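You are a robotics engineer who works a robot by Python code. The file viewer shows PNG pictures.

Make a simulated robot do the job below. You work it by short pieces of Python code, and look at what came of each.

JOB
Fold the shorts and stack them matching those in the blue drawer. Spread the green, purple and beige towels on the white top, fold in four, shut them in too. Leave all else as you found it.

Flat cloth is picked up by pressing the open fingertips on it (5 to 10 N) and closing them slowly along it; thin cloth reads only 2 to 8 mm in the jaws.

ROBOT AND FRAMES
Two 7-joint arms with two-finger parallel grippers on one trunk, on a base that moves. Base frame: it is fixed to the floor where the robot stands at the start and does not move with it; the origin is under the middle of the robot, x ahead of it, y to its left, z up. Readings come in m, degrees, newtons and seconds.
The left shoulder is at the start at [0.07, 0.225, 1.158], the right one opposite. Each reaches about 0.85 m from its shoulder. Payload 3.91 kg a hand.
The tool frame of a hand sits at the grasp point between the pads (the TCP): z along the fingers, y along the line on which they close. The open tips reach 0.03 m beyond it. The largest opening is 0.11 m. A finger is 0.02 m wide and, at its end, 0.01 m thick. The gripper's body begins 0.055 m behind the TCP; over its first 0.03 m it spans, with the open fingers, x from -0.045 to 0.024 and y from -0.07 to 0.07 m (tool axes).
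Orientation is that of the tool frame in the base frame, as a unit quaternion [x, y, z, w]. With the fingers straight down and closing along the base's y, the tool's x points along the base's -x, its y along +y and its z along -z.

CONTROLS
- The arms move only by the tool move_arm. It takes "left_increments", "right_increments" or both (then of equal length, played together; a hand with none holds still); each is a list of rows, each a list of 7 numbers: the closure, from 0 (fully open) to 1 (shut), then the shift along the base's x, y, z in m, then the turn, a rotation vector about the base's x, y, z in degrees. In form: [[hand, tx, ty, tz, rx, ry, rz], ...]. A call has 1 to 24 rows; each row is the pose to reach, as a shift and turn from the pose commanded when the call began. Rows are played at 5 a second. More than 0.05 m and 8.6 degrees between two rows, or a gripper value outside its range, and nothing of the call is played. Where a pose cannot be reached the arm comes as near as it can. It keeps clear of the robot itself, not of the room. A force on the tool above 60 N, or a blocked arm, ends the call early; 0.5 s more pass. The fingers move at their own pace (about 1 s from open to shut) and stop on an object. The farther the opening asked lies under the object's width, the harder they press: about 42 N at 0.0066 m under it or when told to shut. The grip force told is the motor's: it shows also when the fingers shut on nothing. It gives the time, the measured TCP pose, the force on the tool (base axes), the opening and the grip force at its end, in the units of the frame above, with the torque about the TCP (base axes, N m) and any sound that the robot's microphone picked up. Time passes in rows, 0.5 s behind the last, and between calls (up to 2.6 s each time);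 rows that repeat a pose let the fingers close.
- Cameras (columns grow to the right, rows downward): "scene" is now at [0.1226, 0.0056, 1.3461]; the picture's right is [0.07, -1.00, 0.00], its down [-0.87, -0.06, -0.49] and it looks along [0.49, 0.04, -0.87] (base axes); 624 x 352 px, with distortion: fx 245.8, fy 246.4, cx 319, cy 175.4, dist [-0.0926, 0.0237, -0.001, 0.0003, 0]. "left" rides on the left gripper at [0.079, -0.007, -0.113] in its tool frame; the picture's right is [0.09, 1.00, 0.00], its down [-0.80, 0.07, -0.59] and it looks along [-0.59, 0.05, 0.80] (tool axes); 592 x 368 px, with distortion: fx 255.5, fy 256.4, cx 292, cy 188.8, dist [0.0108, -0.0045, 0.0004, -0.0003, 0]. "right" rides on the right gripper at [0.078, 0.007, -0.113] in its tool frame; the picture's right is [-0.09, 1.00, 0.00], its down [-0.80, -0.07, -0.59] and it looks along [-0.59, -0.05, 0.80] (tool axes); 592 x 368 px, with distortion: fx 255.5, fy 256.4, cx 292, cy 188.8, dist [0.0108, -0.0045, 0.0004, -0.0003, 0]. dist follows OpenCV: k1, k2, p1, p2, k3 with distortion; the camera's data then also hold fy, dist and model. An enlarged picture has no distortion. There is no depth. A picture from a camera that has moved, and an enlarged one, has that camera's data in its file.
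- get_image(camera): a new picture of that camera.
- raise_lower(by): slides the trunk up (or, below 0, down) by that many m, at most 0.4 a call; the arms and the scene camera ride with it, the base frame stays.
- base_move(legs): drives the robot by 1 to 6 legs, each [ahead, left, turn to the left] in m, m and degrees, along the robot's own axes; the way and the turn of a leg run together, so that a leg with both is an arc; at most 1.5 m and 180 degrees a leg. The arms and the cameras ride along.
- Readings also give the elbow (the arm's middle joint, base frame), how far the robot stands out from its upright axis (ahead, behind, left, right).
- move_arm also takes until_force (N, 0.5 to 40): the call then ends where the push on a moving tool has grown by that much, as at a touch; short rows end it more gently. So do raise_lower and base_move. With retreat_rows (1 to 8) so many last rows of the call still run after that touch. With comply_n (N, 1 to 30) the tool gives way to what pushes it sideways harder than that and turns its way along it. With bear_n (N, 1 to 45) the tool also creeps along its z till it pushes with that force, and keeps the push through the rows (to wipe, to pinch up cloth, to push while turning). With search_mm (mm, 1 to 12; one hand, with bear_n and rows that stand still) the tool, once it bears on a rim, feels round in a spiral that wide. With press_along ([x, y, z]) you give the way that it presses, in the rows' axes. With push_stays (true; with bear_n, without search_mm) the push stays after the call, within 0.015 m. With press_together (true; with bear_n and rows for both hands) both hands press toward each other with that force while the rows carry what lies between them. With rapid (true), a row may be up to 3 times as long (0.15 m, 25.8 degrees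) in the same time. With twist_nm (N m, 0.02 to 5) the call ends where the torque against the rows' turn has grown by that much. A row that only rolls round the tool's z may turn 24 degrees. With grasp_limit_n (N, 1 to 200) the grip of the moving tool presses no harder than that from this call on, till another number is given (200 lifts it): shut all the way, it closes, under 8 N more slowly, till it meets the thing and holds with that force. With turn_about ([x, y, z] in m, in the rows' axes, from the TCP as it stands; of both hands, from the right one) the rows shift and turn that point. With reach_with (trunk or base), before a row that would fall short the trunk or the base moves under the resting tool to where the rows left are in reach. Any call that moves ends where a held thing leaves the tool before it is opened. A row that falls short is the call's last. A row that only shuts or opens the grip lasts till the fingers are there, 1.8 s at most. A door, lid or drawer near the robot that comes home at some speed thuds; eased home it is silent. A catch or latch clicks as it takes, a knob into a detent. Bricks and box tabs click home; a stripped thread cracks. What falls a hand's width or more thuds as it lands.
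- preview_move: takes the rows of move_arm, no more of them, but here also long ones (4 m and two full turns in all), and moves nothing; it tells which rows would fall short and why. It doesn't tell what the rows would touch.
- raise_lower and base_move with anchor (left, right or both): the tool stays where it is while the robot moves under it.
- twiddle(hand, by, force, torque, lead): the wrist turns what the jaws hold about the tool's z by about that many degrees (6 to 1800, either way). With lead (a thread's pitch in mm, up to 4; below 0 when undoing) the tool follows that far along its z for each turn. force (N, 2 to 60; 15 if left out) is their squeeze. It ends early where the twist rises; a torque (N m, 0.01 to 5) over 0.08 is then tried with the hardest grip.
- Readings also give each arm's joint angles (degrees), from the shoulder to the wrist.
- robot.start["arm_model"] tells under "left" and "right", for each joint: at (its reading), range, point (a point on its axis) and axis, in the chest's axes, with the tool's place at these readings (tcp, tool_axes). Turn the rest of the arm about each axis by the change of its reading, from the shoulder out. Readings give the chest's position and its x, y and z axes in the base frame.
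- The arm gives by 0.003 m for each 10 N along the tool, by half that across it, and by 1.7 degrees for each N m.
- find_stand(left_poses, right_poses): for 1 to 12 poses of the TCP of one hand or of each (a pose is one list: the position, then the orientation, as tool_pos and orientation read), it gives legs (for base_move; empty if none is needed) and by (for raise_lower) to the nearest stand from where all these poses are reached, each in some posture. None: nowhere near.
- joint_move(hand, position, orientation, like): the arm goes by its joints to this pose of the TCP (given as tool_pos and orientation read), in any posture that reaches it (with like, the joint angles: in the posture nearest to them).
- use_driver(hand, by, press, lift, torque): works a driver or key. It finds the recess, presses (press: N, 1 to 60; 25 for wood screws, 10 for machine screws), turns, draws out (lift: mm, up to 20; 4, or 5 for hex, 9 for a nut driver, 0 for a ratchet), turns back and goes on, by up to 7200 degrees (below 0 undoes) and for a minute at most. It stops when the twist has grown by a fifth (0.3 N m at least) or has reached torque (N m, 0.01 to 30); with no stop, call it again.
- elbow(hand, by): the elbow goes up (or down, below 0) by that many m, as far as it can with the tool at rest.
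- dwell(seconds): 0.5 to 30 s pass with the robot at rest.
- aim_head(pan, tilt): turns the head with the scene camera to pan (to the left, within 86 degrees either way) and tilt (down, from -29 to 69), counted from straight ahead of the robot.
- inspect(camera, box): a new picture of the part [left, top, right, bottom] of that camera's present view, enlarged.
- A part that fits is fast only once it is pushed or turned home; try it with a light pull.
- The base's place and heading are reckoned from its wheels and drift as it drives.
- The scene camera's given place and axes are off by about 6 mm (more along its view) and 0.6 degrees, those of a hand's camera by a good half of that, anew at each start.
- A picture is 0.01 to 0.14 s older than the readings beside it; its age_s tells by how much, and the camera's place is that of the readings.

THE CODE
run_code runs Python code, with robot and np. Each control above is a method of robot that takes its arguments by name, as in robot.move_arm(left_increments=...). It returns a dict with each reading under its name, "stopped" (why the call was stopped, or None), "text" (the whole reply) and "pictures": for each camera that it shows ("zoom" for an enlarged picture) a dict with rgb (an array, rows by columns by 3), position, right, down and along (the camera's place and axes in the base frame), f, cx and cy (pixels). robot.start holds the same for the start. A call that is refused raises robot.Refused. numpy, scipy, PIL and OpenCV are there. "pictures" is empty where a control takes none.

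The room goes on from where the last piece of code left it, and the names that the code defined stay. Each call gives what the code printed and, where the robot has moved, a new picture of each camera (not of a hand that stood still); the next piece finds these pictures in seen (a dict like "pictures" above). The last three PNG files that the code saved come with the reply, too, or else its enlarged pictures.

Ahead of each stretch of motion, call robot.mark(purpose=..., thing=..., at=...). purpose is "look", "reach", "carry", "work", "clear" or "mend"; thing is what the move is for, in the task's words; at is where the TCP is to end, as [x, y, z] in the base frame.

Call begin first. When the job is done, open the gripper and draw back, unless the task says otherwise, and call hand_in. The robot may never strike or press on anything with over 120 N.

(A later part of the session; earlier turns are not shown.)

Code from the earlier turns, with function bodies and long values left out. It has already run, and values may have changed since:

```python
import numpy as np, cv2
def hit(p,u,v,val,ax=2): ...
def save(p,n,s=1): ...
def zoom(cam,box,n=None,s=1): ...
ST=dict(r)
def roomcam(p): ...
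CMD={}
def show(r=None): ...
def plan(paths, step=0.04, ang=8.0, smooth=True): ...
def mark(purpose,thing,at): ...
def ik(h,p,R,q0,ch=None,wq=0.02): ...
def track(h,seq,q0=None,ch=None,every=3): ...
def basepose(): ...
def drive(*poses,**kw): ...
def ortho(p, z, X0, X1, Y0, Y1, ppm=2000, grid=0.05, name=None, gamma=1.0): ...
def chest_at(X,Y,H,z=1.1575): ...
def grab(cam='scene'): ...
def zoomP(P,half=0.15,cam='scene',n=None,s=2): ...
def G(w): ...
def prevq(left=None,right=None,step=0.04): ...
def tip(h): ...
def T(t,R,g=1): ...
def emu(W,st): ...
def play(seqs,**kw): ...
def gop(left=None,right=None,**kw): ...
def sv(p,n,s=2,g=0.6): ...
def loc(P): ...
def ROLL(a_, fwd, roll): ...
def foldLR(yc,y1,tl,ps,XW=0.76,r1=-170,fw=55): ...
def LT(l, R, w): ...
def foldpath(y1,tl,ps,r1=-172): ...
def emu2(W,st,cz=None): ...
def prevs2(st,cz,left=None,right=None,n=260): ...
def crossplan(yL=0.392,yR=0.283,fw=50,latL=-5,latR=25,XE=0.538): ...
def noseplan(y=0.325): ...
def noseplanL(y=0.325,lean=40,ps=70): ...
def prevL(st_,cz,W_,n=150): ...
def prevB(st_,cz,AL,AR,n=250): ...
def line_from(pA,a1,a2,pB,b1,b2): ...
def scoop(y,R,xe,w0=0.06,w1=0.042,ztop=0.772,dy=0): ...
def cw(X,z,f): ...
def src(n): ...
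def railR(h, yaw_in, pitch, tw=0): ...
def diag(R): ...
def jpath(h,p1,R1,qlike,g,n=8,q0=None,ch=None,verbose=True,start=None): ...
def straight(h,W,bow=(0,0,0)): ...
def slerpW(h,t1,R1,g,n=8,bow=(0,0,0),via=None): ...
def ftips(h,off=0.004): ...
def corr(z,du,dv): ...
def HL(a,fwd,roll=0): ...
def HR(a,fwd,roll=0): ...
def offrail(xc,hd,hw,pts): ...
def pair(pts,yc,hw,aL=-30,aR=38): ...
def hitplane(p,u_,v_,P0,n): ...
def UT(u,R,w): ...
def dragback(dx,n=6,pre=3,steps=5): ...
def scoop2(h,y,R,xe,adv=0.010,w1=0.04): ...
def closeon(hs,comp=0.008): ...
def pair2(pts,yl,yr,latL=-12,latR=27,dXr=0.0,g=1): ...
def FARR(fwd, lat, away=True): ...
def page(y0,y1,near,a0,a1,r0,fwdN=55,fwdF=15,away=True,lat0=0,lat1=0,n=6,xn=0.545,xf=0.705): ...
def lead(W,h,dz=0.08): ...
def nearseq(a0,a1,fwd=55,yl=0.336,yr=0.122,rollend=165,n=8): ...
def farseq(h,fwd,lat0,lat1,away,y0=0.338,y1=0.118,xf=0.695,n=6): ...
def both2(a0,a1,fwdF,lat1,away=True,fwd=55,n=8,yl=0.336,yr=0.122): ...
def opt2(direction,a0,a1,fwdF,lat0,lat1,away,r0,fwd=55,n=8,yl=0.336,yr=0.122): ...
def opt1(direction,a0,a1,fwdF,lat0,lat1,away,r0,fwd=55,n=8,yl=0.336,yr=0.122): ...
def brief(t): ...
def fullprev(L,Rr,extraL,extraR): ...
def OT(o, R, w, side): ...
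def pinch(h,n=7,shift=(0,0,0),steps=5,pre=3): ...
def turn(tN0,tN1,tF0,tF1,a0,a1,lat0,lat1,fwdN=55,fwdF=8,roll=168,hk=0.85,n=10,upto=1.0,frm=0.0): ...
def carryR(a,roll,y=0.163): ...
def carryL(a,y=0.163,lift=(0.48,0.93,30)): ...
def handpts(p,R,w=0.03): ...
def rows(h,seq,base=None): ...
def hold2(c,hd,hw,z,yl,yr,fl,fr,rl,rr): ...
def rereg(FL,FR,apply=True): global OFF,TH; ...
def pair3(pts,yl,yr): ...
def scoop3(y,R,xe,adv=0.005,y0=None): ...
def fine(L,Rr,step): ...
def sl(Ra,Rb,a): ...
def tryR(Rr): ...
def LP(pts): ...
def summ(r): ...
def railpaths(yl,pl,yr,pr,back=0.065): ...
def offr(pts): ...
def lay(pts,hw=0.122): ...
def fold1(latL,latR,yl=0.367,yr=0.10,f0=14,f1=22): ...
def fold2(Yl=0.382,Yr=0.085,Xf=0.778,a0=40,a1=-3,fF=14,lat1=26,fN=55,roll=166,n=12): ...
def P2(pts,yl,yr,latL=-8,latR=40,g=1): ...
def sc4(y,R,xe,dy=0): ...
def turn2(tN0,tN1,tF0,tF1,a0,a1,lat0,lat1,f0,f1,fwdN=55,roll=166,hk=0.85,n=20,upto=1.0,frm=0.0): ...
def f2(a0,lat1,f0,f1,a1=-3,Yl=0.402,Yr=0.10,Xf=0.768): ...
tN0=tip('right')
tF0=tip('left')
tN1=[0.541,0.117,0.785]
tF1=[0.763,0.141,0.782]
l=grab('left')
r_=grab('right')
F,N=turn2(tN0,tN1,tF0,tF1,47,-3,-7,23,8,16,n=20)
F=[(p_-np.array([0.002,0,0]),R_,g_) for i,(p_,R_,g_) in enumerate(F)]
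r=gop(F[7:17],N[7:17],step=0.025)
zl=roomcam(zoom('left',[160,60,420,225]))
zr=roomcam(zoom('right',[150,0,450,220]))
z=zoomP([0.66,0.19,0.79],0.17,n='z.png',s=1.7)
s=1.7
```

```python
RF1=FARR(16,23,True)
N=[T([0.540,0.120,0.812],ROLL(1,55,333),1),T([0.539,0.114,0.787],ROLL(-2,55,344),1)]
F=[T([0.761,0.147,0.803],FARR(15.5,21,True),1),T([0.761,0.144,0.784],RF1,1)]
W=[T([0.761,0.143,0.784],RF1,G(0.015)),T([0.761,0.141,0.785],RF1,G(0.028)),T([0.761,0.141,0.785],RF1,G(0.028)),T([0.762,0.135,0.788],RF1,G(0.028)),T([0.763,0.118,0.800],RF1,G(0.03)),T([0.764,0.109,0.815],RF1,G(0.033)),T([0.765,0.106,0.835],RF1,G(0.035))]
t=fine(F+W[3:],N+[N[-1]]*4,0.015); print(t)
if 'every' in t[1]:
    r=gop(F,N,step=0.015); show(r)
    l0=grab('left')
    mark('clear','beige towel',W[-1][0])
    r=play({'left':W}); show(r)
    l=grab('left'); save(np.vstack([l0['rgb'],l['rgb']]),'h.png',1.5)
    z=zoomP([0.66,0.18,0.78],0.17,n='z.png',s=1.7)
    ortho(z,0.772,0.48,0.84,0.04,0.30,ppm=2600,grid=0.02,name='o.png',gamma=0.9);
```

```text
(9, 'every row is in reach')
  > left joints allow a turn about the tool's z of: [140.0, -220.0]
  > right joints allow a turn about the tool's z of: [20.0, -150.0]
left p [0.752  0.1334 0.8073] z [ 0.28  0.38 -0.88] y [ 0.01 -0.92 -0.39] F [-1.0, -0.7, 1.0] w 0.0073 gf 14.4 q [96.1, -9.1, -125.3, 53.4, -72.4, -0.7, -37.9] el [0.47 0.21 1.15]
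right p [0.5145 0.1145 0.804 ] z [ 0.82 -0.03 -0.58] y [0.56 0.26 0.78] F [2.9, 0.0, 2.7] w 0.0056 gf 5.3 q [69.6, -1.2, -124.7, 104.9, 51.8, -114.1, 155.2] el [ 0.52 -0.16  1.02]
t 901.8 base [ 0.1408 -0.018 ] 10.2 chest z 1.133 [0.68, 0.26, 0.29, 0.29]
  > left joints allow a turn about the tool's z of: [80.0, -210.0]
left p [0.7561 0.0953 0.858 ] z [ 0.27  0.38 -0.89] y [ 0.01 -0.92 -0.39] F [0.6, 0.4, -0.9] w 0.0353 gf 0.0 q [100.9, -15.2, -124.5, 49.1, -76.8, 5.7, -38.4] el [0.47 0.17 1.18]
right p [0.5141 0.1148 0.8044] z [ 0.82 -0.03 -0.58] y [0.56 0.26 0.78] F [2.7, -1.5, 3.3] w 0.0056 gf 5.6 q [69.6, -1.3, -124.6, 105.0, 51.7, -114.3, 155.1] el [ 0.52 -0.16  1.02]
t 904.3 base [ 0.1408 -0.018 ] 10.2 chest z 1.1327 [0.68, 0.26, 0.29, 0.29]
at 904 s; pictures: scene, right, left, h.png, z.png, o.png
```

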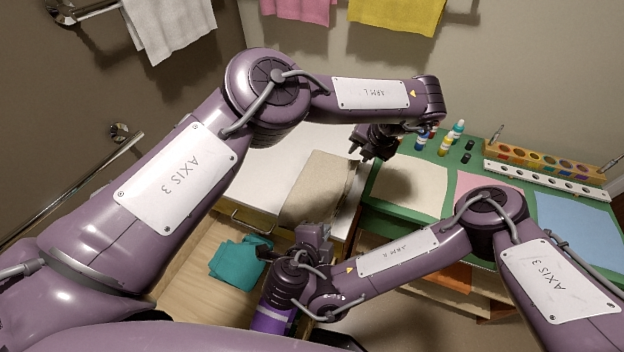

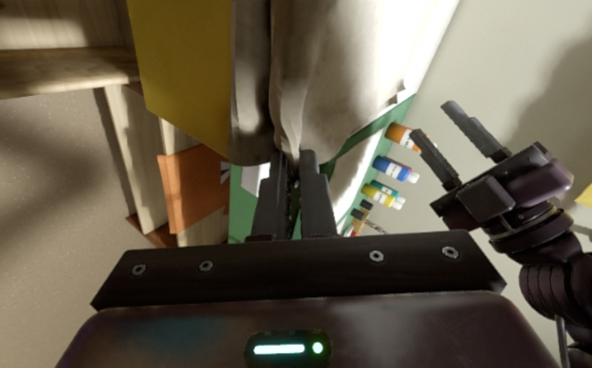

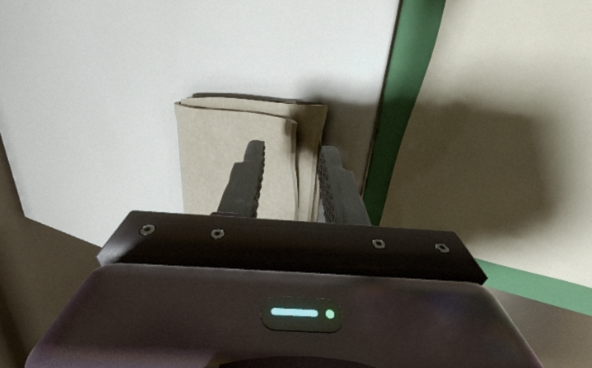

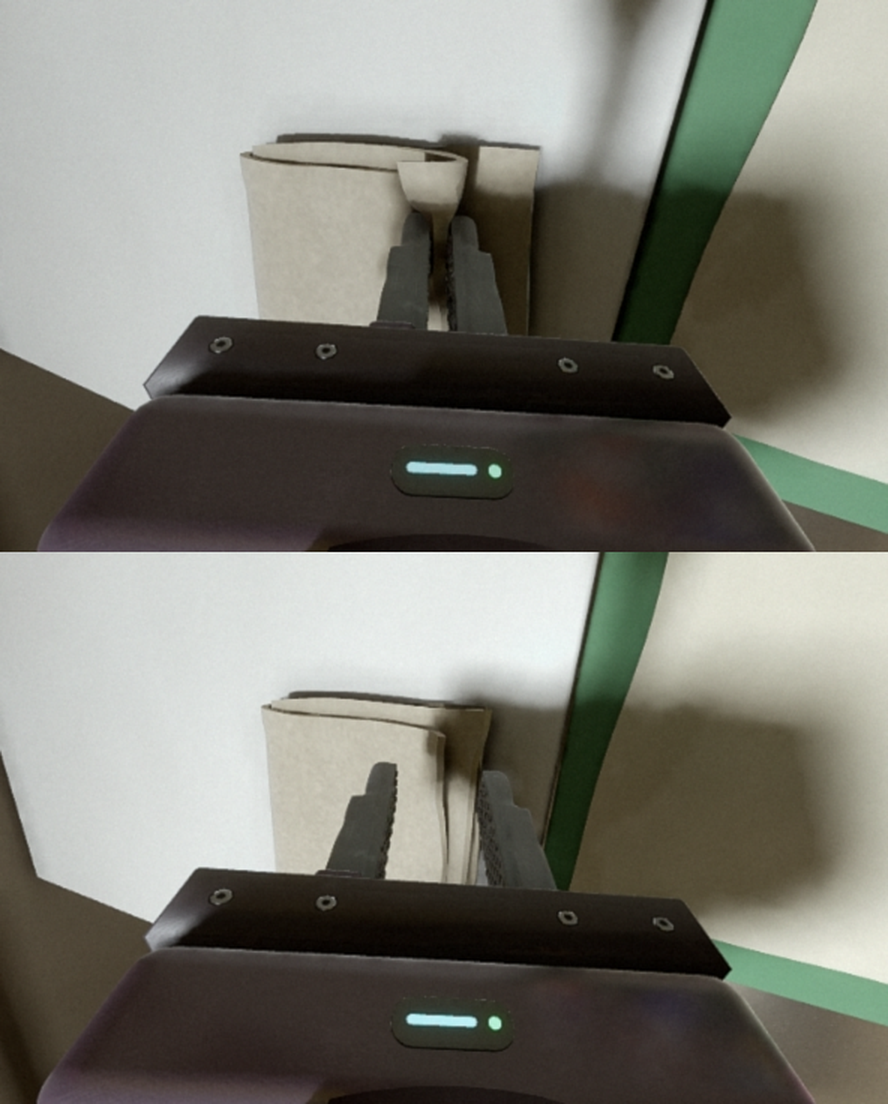

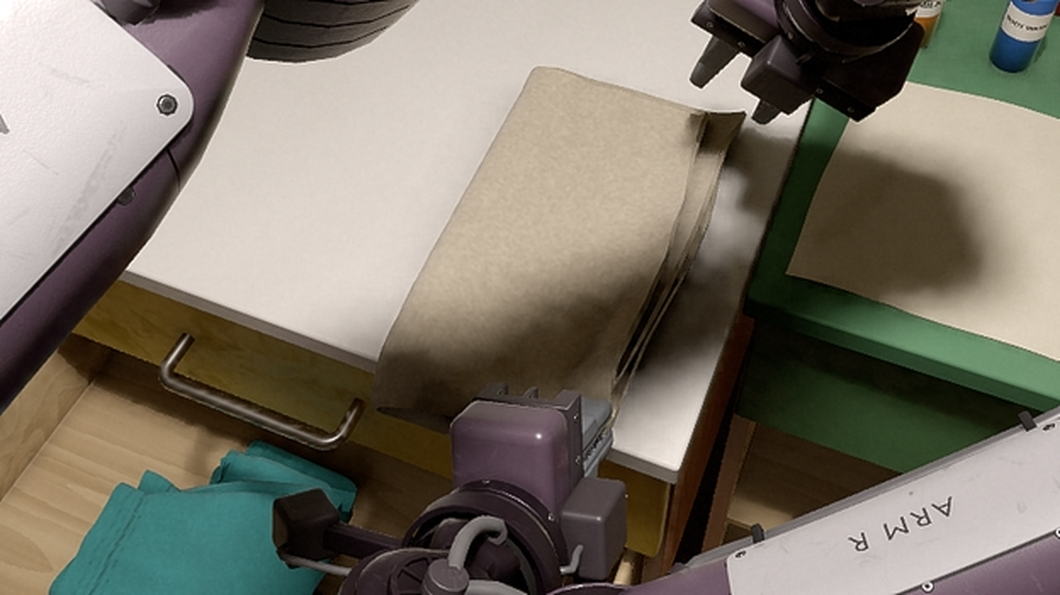

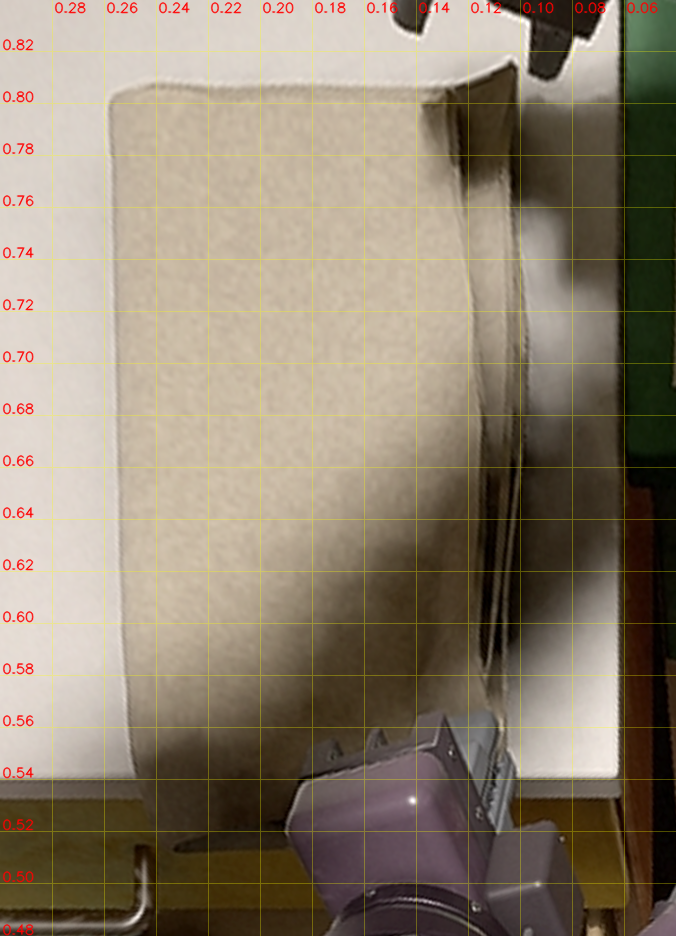

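```python
def carry(sy=-8,Xd=0.25,fe=0,mid=((0.44,0.30,0.98),(0.37,0.39,0.98),(0.29,0.48,0.88))):
    RS=ROLL(sy,55,0); RE=FARR(fe,20,True)
    W=[T([0.50,0.18,0.85],RS,0.4),LT([0.485,0.177,0.742],RS,0.07),T([0.543,0.177,0.781],RS,1),T([0.53,0.19,0.83],ROLL(sy,45,0),1),T([0.50,0.23,0.91],ROLL(sy-5,32,0),1)]
    R1=ROLL(sy-15,22,0)
    W+=[T(mid[0],R1,1),T(mid[1],sl(R1,RE,0.35),1),T(mid[2],sl(R1,RE,0.75),1),T([Xd,0.555,0.76],RE,1),T([Xd,0.568,0.715],RE,1),T([Xd,0.51,0.665],FARR(fe,26,True),1),T([Xd,0.42,0.57],FARR(fe,33,True),1),T([Xd,0.33,0.465],FARR(fe,40,True),1),T([Xd,0.29,0.48],FARR(fe,40,True),0.7)]
    return W
PARK=T([0.64,-0.08,0.865],ROLL(36,56,185),G(0.03))
def pv(st,cz,W):
    Wr=[(PARK[0],PARK[1],PARK[2])]*len(W)
    return brief(robot.preview_move(left_increments=rows('left',emu2(W,st,cz)),right_increments=rows('right',Wr))['text'])
for st in((0.0,0.03,10),(-0.05,0.03,10),(-0.05,0.08,10),(-0.10,0.08,10),(-0.05,0.05,25)):
    print(st,[pv(st,cz,carry(fe=fe)) for cz in(1.133,) for fe in(0,10)])
```

```text
(0.0, 0.03, 10) ['', '']
(-0.05, 0.03, 10) ['', '']
(-0.05, 0.08, 10) ['', '']
(-0.1, 0.08, 10) ['', '']
(-0.05, 0.05, 25) ['', '']
at 904 s; pictures: scene
```

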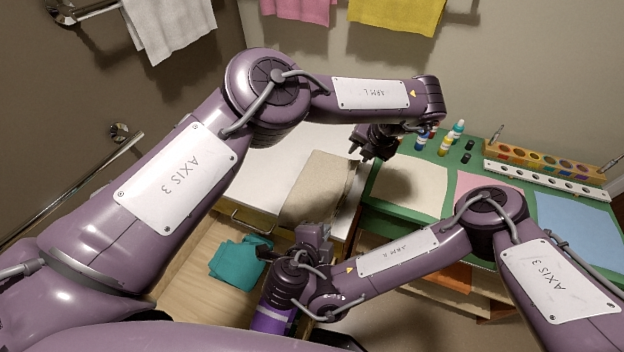

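```python
R0=CMD['right'][1]; t0=tip('right'); RL0=CMD['left'][1]; RS=ROLL(-8,55,0)
R1=ROLL(1,54,341)
rel=[T(t0+[0,0,0.002],R0,G(0.013)),T(t0+[0,0,0.004],R0,G(0.023)),T(t0+[-0.002,-0.002,0.004],R0,G(0.023)),T(t0+[-0.010,-0.014,0.006],sl(R0,R1,0.5),G(0.023)),T(t0+[-0.018,-0.032,0.013],R1,G(0.025))]
Rr=[T([0.53,0.04,0.82],ROLL(20,45,315),G(0.03)),T([0.58,-0.03,0.84],ROLL(30,45,270),G(0.03)),T([0.61,-0.07,0.855],ROLL(34,50,225),G(0.03)),T([0.64,-0.08,0.865],ROLL(36,56,185),G(0.03))]
L=[T([0.755,0.16,0.865],sl(RL0,RS,0.2),G(0.045)),T([0.72,0.18,0.87],sl(RL0,RS,0.5),G(0.055)),T([0.68,0.16,0.86],sl(RL0,RS,0.8),G(0.065)),T([0.645,0.14,0.85],RS,G(0.07))]
print(prevq(None,rel)); print(fine([(None,None,None)]+L,[rel[-1]]+Rr,0.04))
s_=plan({'left':[(None,None,None)]+L,'right':[rel[-1]]+Rr})
print(min(np.min(np.linalg.norm(handpts(pl,Rl,0.07)[:,None]-handpts(pr,Rr_)[None],axis=2)) for (pl,Rl,_),(pr,Rr_,_) in zip(s_['left'],s_['right'])), min(handpts(pl,Rl,0.07)[:,2].min() for pl,Rl,_ in s_['left']))
```

```text
every row is in reach
(25, 'every row is in reach')
0.15396133485887672 0.8131381580069953
at 904 s; pictures: scene
```

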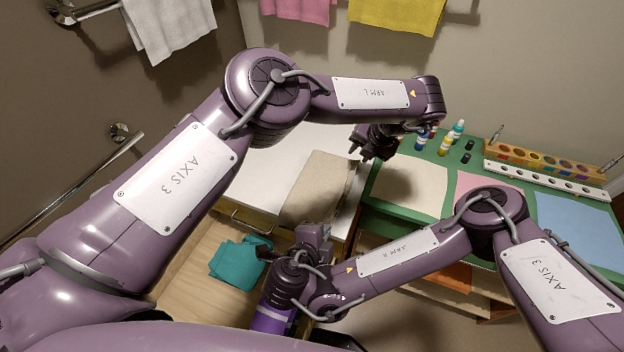

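```python
mark('clear','beige towel',Rr[-1][0])
r=play({'right':rel})
print(fine(L,Rr,0.04))
r=gop(L,Rr); show(r)
z=zoomP([0.66,0.18,0.78],0.17,n='z.png',s=1.7)
def pv(st,cz,W): return brief(prevs2(st,cz,W,None,2000))
for st in((0.0,0.03,10),(-0.05,0.03,10),(-0.05,0.08,10),(-0.10,0.08,10),(-0.05,0.05,25)):
    print(st,[pv(st,cz,carry(fe=fe)) for cz in(1.133,) for fe in(0,10)])
```

```text
(24, 'every row is in reach')
  > left joints allow a turn about the tool's z of: [230.0, -280.0]
  > right joints allow a turn about the tool's z of: [130.0, -160.0]
left p [0.6201 0.1446 0.8641] z [ 0.81 -0.11 -0.58] y [ 0.57 -0.07  0.82] F [4.1, 2.4, -0.6] w 0.0684 gf 0.1 q [86.4, 50.8, -112.1, 126.9, -18.9, -54.3, 22.8] el [0.34 0.47 1.11]
right p [ 0.619  -0.0951  0.8811] z [ 0.67  0.49 -0.56] y [-0.5  -0.25 -0.83] F [2.5, 0.5, 2.5] w 0.0286 gf 0.0 q [-14.7, 22.4, 7.1, 136.2, -53.6, -44.7, -34.5] el [ 0.22 -0.35  0.86]
t 913.0 base [ 0.1408 -0.018 ] 10.2 chest z 1.1336 [0.55, 0.26, 0.52, 0.41]
(0.0, 0.03, 10) ['l8,9,10:t its end', 'l8,9,10,11:t its end']
(-0.05, 0.03, 10) ['OK', 'OK']
(-0.05, 0.08, 10) ['OK', 'OK']
(-0.1, 0.08, 10) ['OK', 'OK']
(-0.05, 0.05, 25) ['OK', 'OK']
at 913 s; pictures: scene, right, left, z.png
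```

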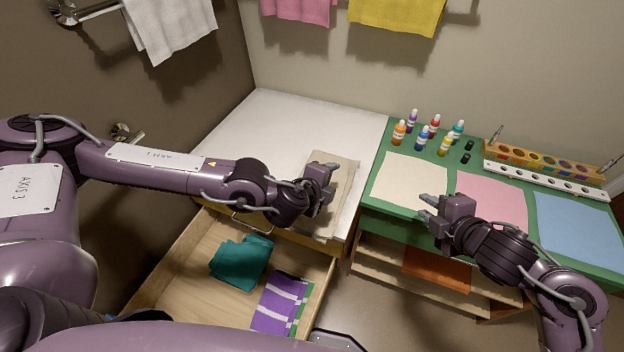

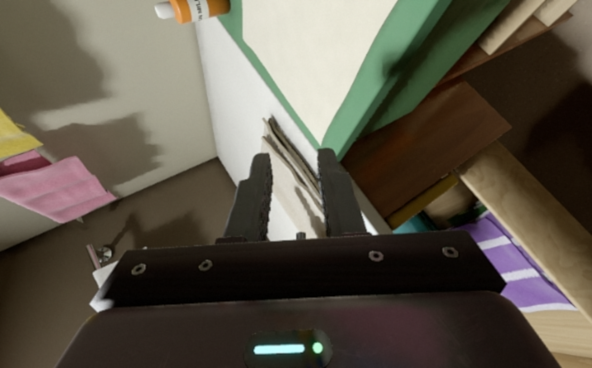

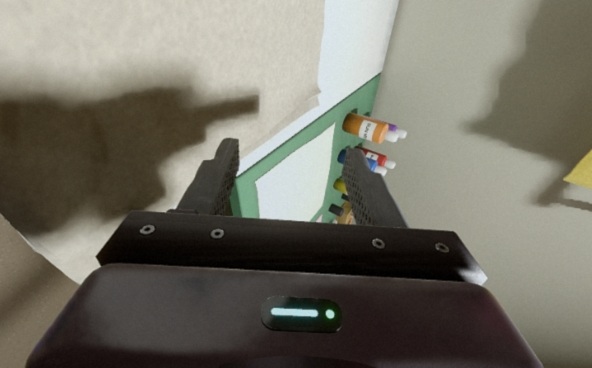

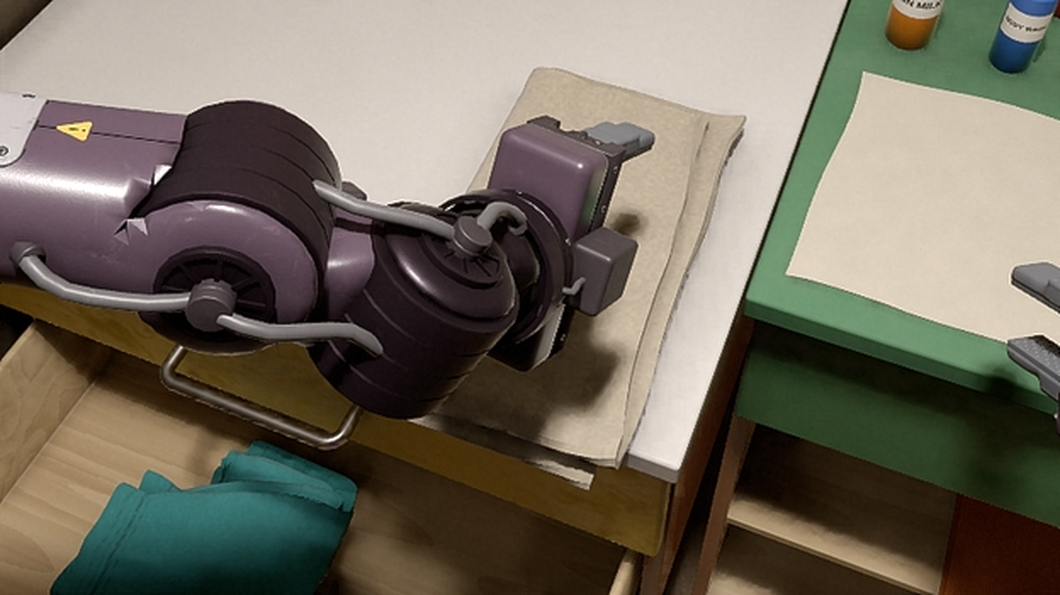

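```python
Rh2=ROLL(0,64,0)
def shut(): return [T([0.24,0.27,0.60],FARR(5,30,True),0.6),T([0.12,0.30,0.70],sl(FARR(5,30,True),Rh2,0.45),0.6),(np.array([0.0,0.35,0.62]),Rh2,0.6),(np.array([0.02,0.35,0.53]),Rh2,0.6),(np.array([0.08,0.355,0.508]),Rh2,0.6),(np.array([0.3,0.355,0.508]),Rh2,0.6),(np.array([0.515,0.355,0.508]),Rh2,0.6)]
for st in((-0.05,-0.02,10),(-0.09,-0.02,10),(-0.05,-0.03,18),(-0.09,-0.03,18),(-0.03,-0.04,25),(-0.07,-0.04,25)):
    W=carry(fe=5)+shut()
    res=pv(st,1.133,W)
    q=np.array(ST['left_joint angles']); ch=chest_at(*st,1.133); E=[]
    p0=emu([(CMD['left'][0],CMD['left'][1],1)],basepose())
    for p_,R_,g_ in W:
        q,e,ea,P=ik('left',p_,R_,q,ch,0.2); E.append(P[3])
    E=np.array(E); print(st,res,'elbow maxY',E[np.argmax(E[:,1])].round(2),np.argmax(E[:,1]))
```

```text
(-0.05, -0.02, 10) l21:t its end elbow maxY [-0.02  0.51  1.14] 9
(-0.09, -0.02, 10) l21:stretched elbow maxY [-0.03  0.51  1.16] 8
(-0.05, -0.03, 18) l21:stretched elbow maxY [-0.03  0.5   1.16] 8
(-0.09, -0.03, 18) l21:stretched elbow maxY [-0.16  0.5   1.11] 15
(-0.03, -0.04, 25) l21:stretched elbow maxY [-0.02  0.49  1.18] 8
(-0.07, -0.04, 25) l21:stretched elbow maxY [-0.18  0.48  1.1 ] 15
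at 913 s; pictures: scene
```

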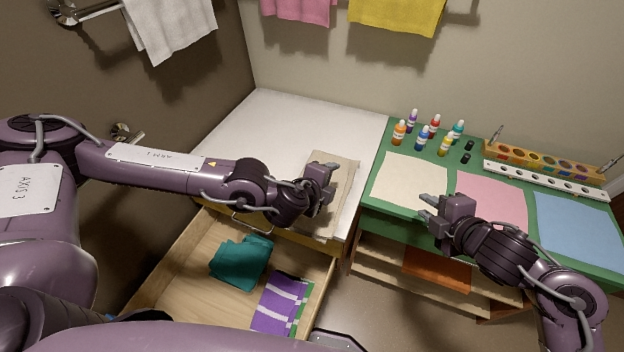

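```python
for st in((-0.04,-0.045,12),(-0.02,-0.05,14),(-0.05,-0.05,14)):
    W=carry(fe=5); print(st,pv(st,1.133,W),[pv(st,cz,[T([0.2,0.3,0.7],Rh2,0.6)]+shut()[2:]) for cz in(1.08,1.04)])
W=carry(fe=5)
for p_,R_,g_ in W[5:]:
    P=np.vstack([handpts(p_,R_,0.012),p_-R_[:,2]*0.25+[0,0.06,0]])
    d=np.hypot(P[:,1]-0.585,P[:,2]-0.965).min(); Q=P[P[:,2]<0.61]
    print(np.round(p_+0.03*R_[:,2],3),'rail',round(d,3),'maxY',P[:,1].max().round(3),'low: X',(Q[:,0].min().round(3),Q[:,0].max().round(3),'Y',Q[:,1].min().round(3),Q[:,1].max().round(3)) if len(Q) else None)
P=handpts(*W[-2][:2],0.03); print(P[np.argsort(P[:,2])[:9]].round(3))
```

```text
(-0.04, -0.045, 12) OK ['OK', 'OK']
(-0.02, -0.05, 14) OK ['OK', 'OK']
(-0.05, -0.05, 14) OK ['OK', 'OK']
[0.44 0.3  0.98] rail 0.2 maxY 0.434 low: X None
[0.37 0.39 0.98] rail 0.156 maxY 0.486 low: X None
[0.29 0.48 0.88] rail 0.051 maxY 0.536 low: X None
[0.25  0.555 0.76 ] rail 0.049 maxY 0.593 low: X None
[0.25  0.568 0.715] rail 0.054 maxY 0.606 low: X None
[0.25  0.51  0.665] rail 0.146 maxY 0.538 low: X None
[0.25 0.42 0.57] rail 0.303 maxY 0.435 low: X (np.float64(0.198), np.float64(0.267), 'Y', np.float64(0.314), np.float64(0.434))
[0.25  0.33  0.465] rail 0.458 maxY 0.343 low: X (np.float64(0.192), np.float64(0.348), 'Y', np.float64(0.167), np.float64(0.343))
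[0.25 0.29 0.48] rail 0.472 maxY 0.303 low: X (np.float64(0.192), np.float64(0.348), 'Y', np.float64(0.127), np.float64(0.303))
[[0.24  0.311 0.448]
 [0.26  0.31  0.45 ]
 [0.24  0.35  0.48 ]
 [0.26  0.349 0.482]
 [0.198 0.224 0.482]
 [0.267 0.221 0.486]
 [0.195 0.205 0.505]
 [0.264 0.201 0.509]
 [0.192 0.191 0.538]]
at 913 s; pictures: scene
```

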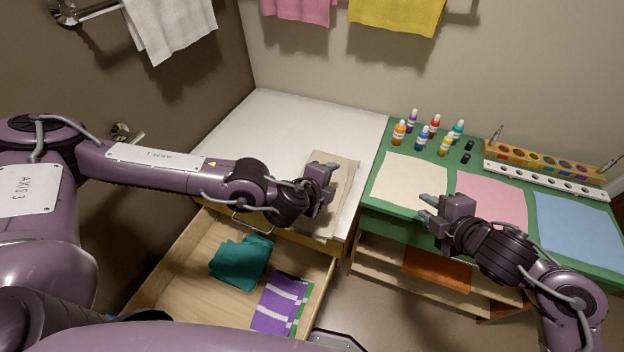

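```python
mark('reach','beige towel',[0.517,0.18,0.797])
r=drive((-0.035,-0.045,12)); show(r)
z=zoomP([0.56,0.35,0.76],(0.08,0.32)); sv(z,'z.png',2,0.8)
z2=zoomP([0.28,0.35,0.47],(0.2,0.32)); ortho(z2,0.445,0.06,0.62,0.02,0.68,ppm=1500,name='o.png',gamma=0.7);
```

```text
left p [0.439  0.1334 0.8636] z [ 0.81 -0.09 -0.58] y [ 0.57 -0.05  0.82] F [4.1, 1.8, -0.8] w 0.0684 gf 0.1 q [86.3, 50.7, -112.0, 126.8, -18.8, -54.3, 22.8] el [0.14 0.45 1.11]
right p [ 0.4459 -0.1058  0.8814] z [ 0.66  0.51 -0.56] y [-0.49 -0.27 -0.83] F [0.8, -1.2, 2.9] w 0.0286 gf 0.0 q [-14.4, 22.4, 7.1, 136.1, -53.8, -44.7, -34.3] el [ 0.06 -0.37  0.86]
t 915.1 base [-0.0291 -0.0441] 11.8 chest z 1.1336 [0.55, 0.26, 0.52, 0.41]
at 915 s; pictures: scene, right, left, z.png, o.png
```

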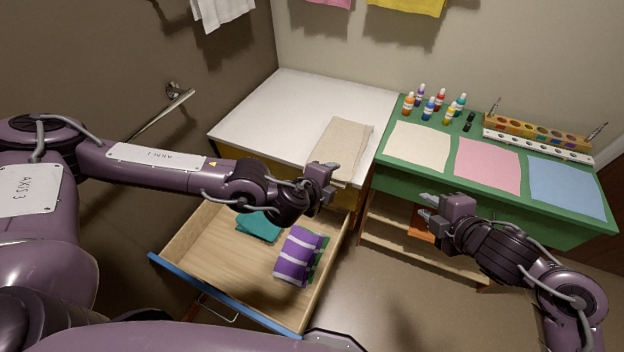

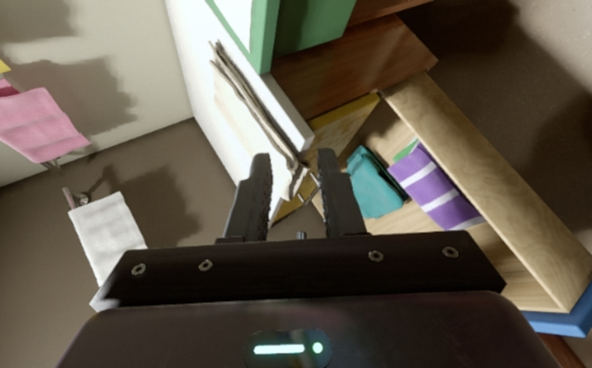

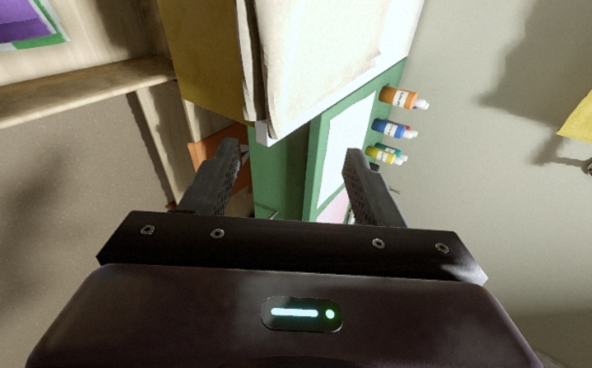

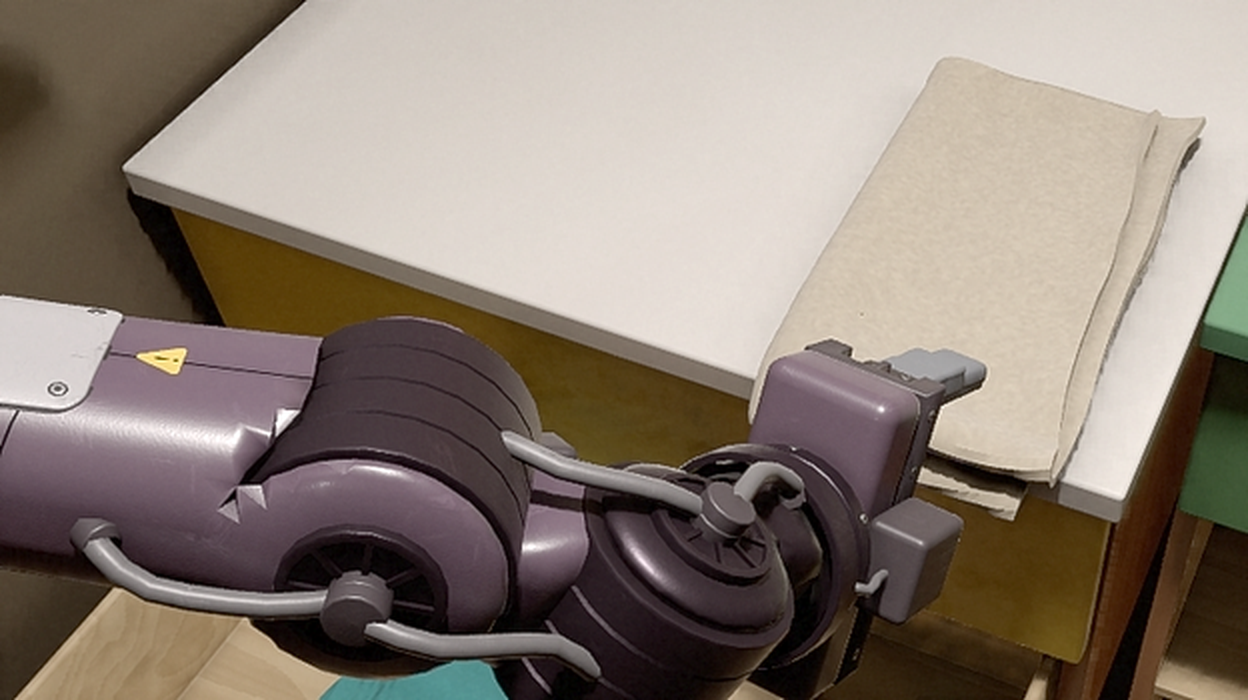

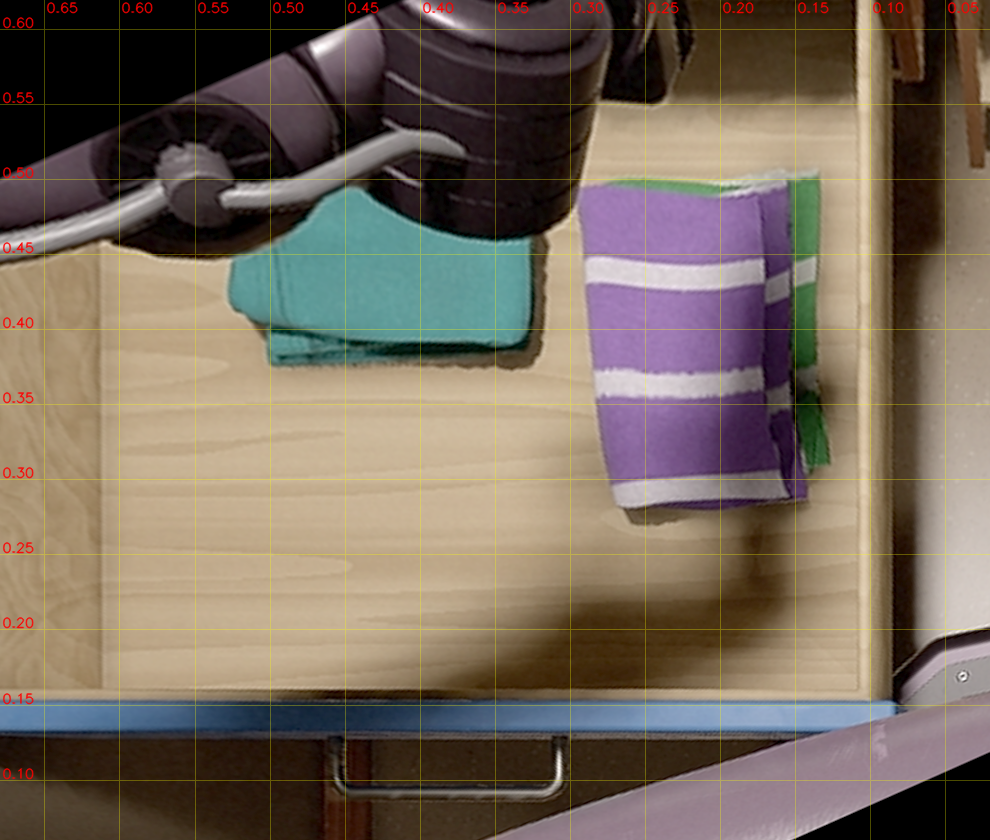

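```python
FL=hit(z,123/2,168/2,0.76); FR=hit(z,1123/2,500/2,0.76); print(FL.round(4),FR.round(4)); rereg(FL,FR,False)
print('packet far',hit(z,945/2,58/2,0.785).round(3),hit(z,1200/2,138/2,0.765).round(3),'near R',hit(z,1014/2,520/2,0.752).round(3),hit(z,1053/2,484/2,0.772).round(3))
RS=ROLL(-6,55,0)
L=[LT([0.468,0.165,0.775],RS,0.07),LT([0.478,0.178,0.738],RS,0.07)]
r=gop(L,None,step=0.035); show(r)
zl=roomcam(zoom('left',[150,0,440,225])); sv(zl,'zl.png',1.7,0.8)
z=zoomP([0.54,0.19,0.76],(0.07,0.13)); sv(z,'z.png',1.6,0.8)
```

```text
[0.5452 0.6461 0.76  ] [0.548  0.0636 0.76  ]
rot 0.5 shift [-0.0017  0.0027  0.    ]
packet far [0.793 0.251 0.785] [0.808 0.101 0.765] near R [0.522 0.107 0.752] [0.534 0.094 0.772]
  > left joints allow a turn about the tool's z of: [200.0, -270.0]
left p [0.4729 0.1787 0.7838] z [ 0.82 -0.09 -0.57] y [ 0.57 -0.06  0.82] F [3.0, 1.1, 0.7] w 0.0684 gf 0.1 q [81.8, 48.7, -123.5, 112.2, 5.6, -44.2, 6.8] el [0.15 0.44 1.09]
right p [ 0.4455 -0.1059  0.8815] z [ 0.66  0.51 -0.56] y [-0.49 -0.27 -0.83] F [2.1, -0.4, 2.6] w 0.0286 gf 0.1 q [-14.7, 22.3, 7.1, 136.1, -53.5, -44.6, -34.7] el [ 0.06 -0.37  0.86]
t 916.1 base [-0.0291 -0.0441] 11.8 chest z 1.1346 [0.59, 0.26, 0.52, 0.41]
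at 916 s; pictures: scene, left, zl.png, z.png
```

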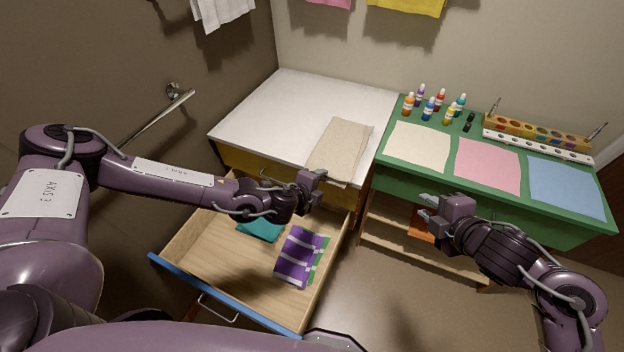

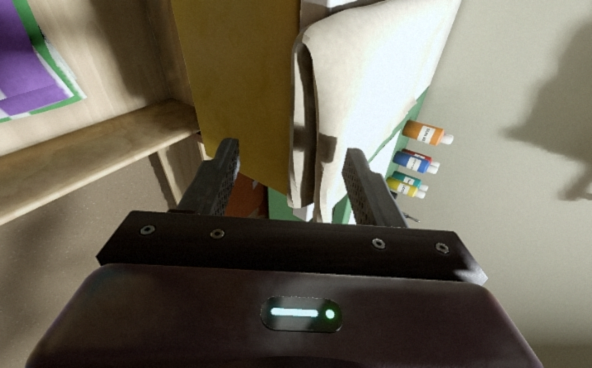

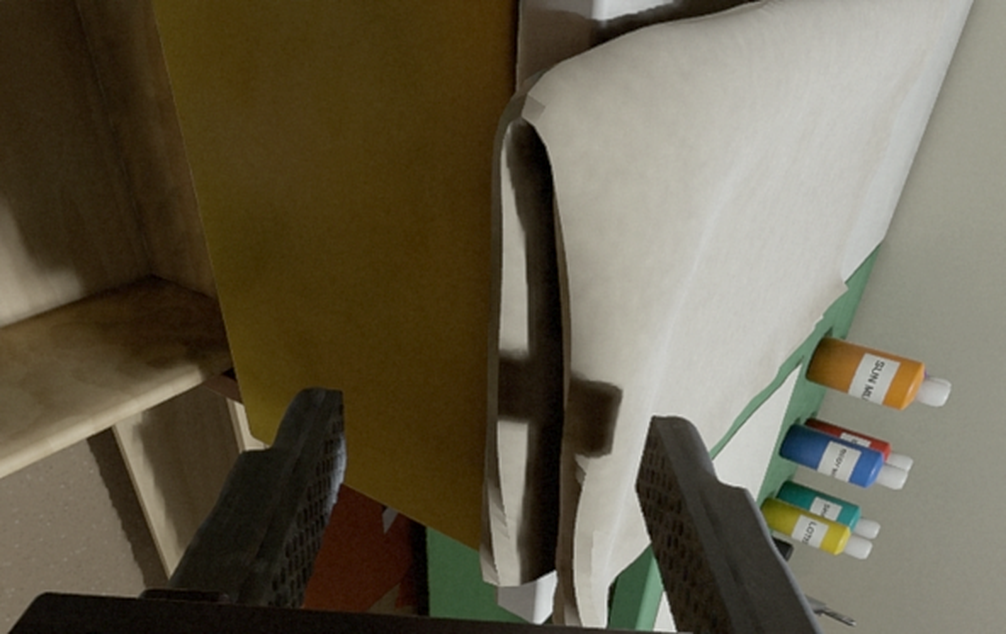

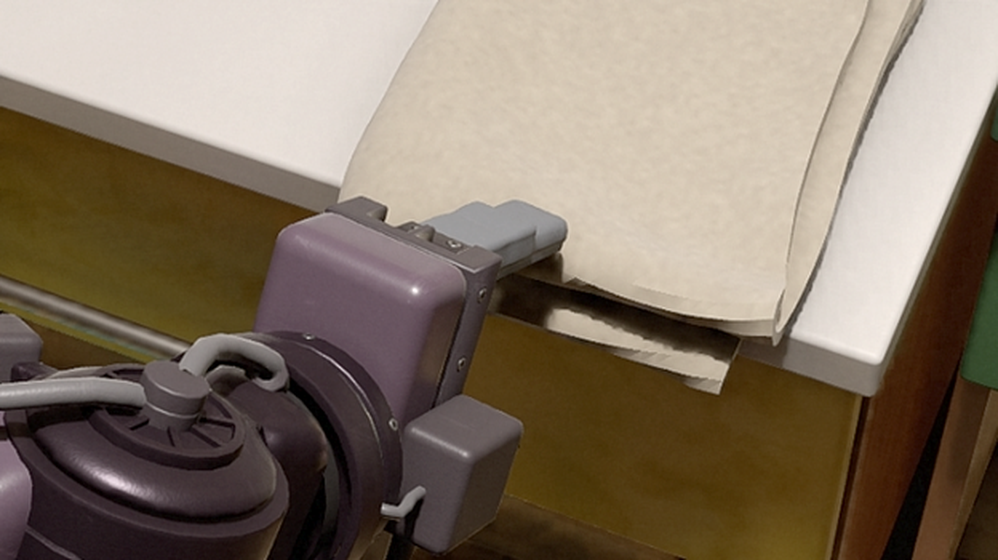

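```python
y=0.177
L=[LT([0.505,y+0.001,0.731],RS,0.07),LT([0.527,y,0.734],RS,0.07),LT([0.532,y,0.748],RS,0.064),LT([0.533,y,0.767],RS,0.056),LT([0.539,y,0.771],RS,0.052)]
r=gop(L,None,step=0.014)
l0=grab('left')
r=closeon(['left'],0.013); show(r); print(tip('left'))
zl=roomcam(zoom('left',[190,40,400,225])); sv(zl,'zl.png',1.6,0.8); sv(l0,'l0.png',1.6,0.8)
z=zoomP([0.62,0.19,0.76],(0.14,0.13)); sv(z,'z.png',1.6,0.8)
```

```text
> left joints allow a turn about the tool's z of: [210.0, -270.0]
left p [0.522  0.1782 0.7989] z [ 0.82 -0.08 -0.57] y [ 0.57 -0.06  0.82] F [3.7, 1.4, -0.5] w 0.0104 gf 38.7 q [83.2, 44.5, -118.0, 105.2, -4.1, -40.6, 13.3] el [0.17 0.43 1.1 ]
right p [ 0.4456 -0.106   0.8815] z [ 0.66  0.51 -0.56] y [-0.49 -0.27 -0.83] F [1.9, 0.8, 2.7] w 0.0286 gf 0.0 q [-14.4, 22.4, 7.2, 136.3, -54.1, -44.7, -34.0] el [ 0.06 -0.37  0.86]
t 919.6 base [-0.0291 -0.0441] 11.8 chest z 1.1329 [0.62, 0.26, 0.5, 0.41]
[0.5464 0.1762 0.7816]
at 920 s; pictures: scene, left, zl.png, l0.png, z.png
```

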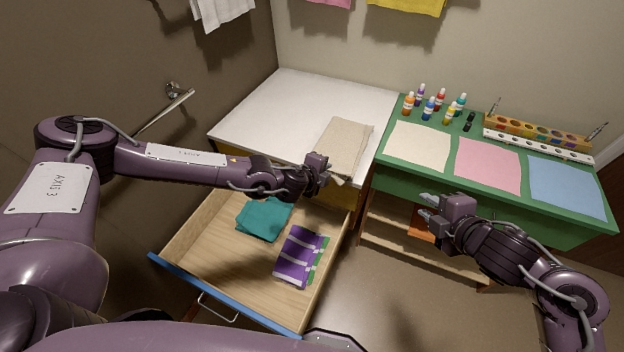

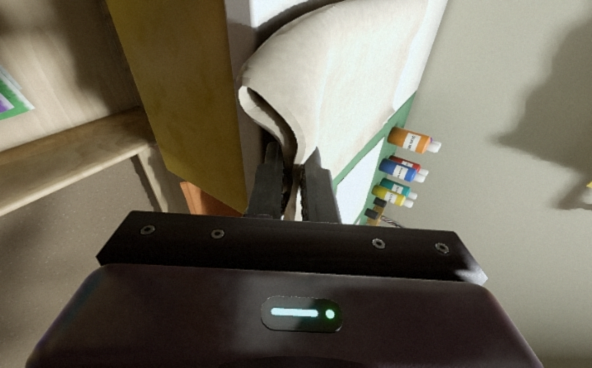

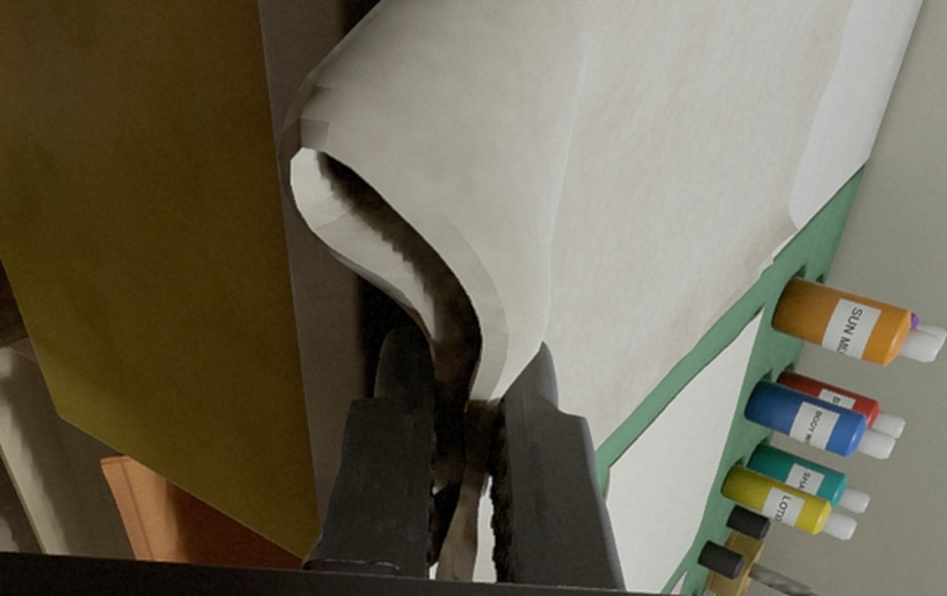

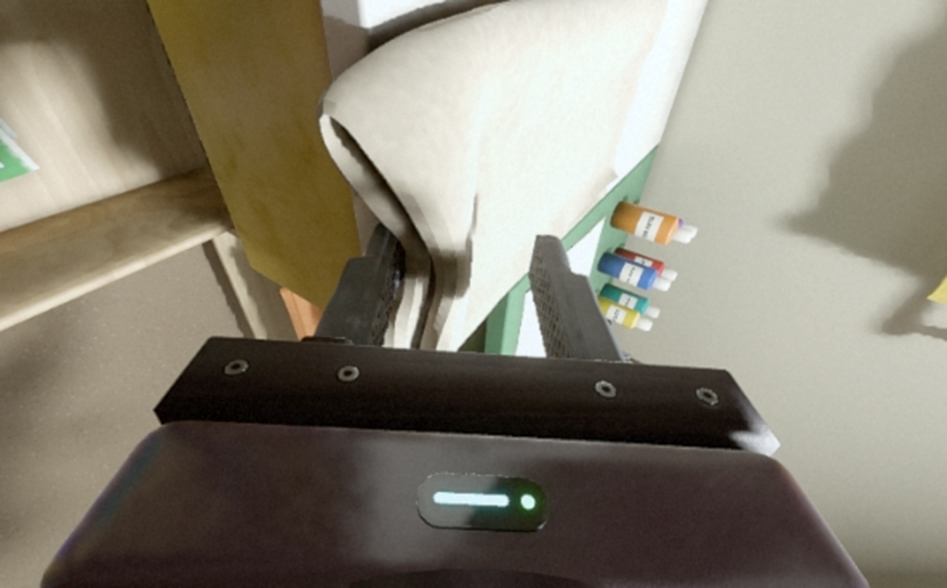

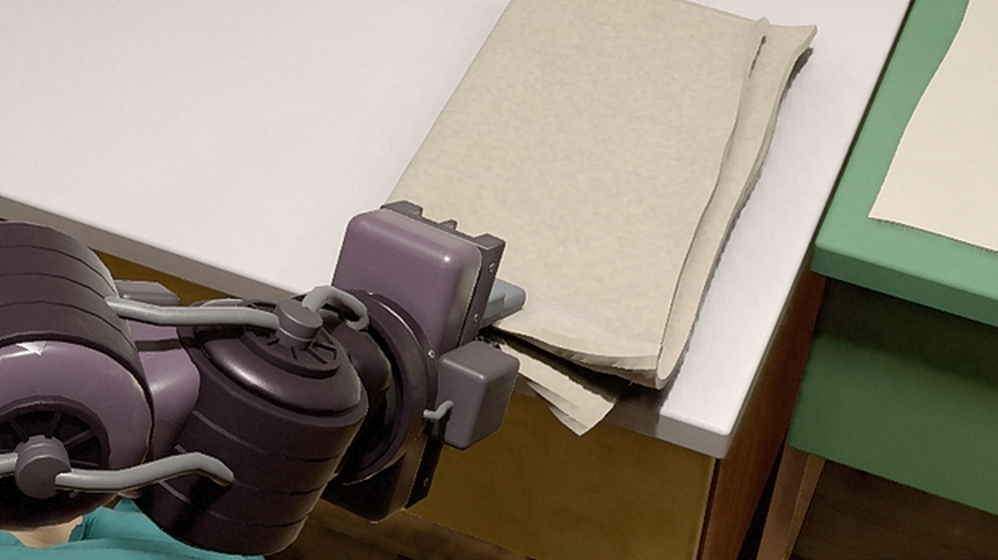

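```python
R1=ROLL(-14,20,0); RE=FARR(0,20,True); Xd=0.252
A1=[T([0.537,0.188,0.84],ROLL(-6,44,0),1),T([0.518,0.215,0.93],ROLL(-8,30,0),1),T([0.482,0.265,1.015],R1,1),T([0.405,0.355,1.005],sl(R1,RE,0.3),1),T([0.305,0.465,0.89],sl(R1,RE,0.75),1),T([Xd,0.54,0.77],RE,1),T([Xd,0.558,0.735],RE,1)]
A2=[T([Xd,0.562,0.71],RE,1),T([Xd,0.505,0.668],FARR(0,24,True),1),T([Xd,0.415,0.575],FARR(0,29,True),1),T([Xd,0.325,0.468],FARR(0,33,True),1)]
print(fine(A1,None,0.03),fine(A1+A2,None,0.03))
s_=plan({'left':A1},0.03); track('left',s_['left'],every=4)
mark('carry','beige towel',A2[-1][0])
r=gop(A1,None,step=0.03); show(r)
l=grab('left'); sv(l,'l.png',2,0.6)
z=zoomP([0.27,0.45,0.55],0.2,n='z.png',s=1.7)
```

```text
(26, 'every row is in reach') (38, 'every row is in reach')
0 [0.52 0.18 0.83] [  87.   46. -113.  107.  -20.  -37.   22.] err 0.2 0.2 el [0.16 0.44 1.12]
4 [0.51 0.21 0.94] [ 105.   46. -103.  105.  -60.  -12.   39.] err 0.1 0.1 el [0.16 0.43 1.19]
8 [0.47 0.26 1.04] [117.  47. -99.  97. -80.  11.  26.] err 0.1 0.1 el [0.14 0.43 1.23]
12 [0.4  0.35 1.03] [ 134.   54. -119.  100.  -84.   21.   -6.] err 0.2 0.1 el [0.08 0.45 1.26]
16 [0.34 0.42 0.96] [ 139.   62. -134.  106.  -84.   13.  -33.] err 0.1 0.0 el [0.05 0.47 1.24]
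20 [0.29 0.48 0.88] [ 138.   71. -145.  109.  -81.   -3.  -57.] err 0.1 0.0 el [0.02 0.48 1.2 ]
24 [0.25 0.53 0.79] [ 124.   79. -147.  103.  -69.  -19.  -80.] err 0.1 0.0 el [-0.    0.49  1.16]
25 [0.25 0.55 0.76] [ 119.   77. -147.   99.  -63.  -18.  -82.] err 0.1 0.0 el [0.01 0.49 1.16]
  > left joints allow a turn about the tool's z of: [90.0, -250.0]
left p [0.2512 0.5489 0.7629] z [-0.    0.34 -0.94] y [ 0.   -0.94 -0.34] F [-0.9, 0.6, -0.2] w 0.0099 gf 36.6 q [104.2, 81.2, -128.3, 99.4, -67.4, -21.5, -84.3] el [-0.01  0.49  1.14]
right p [ 0.4455 -0.1049  0.8817] z [ 0.66  0.51 -0.56] y [-0.49 -0.27 -0.83] F [0.7, 0.4, 4.6] w 0.0286 gf 0.0 q [-14.4, 22.4, 7.2, 136.1, -54.0, -44.6, -34.2] el [ 0.06 -0.37  0.86]
t 925.9 base [-0.0291 -0.0441] 11.8 chest z 1.1334 [0.49, 0.26, 0.58, 0.41]
at 926 s; pictures: scene, left, l.png, z.png
```

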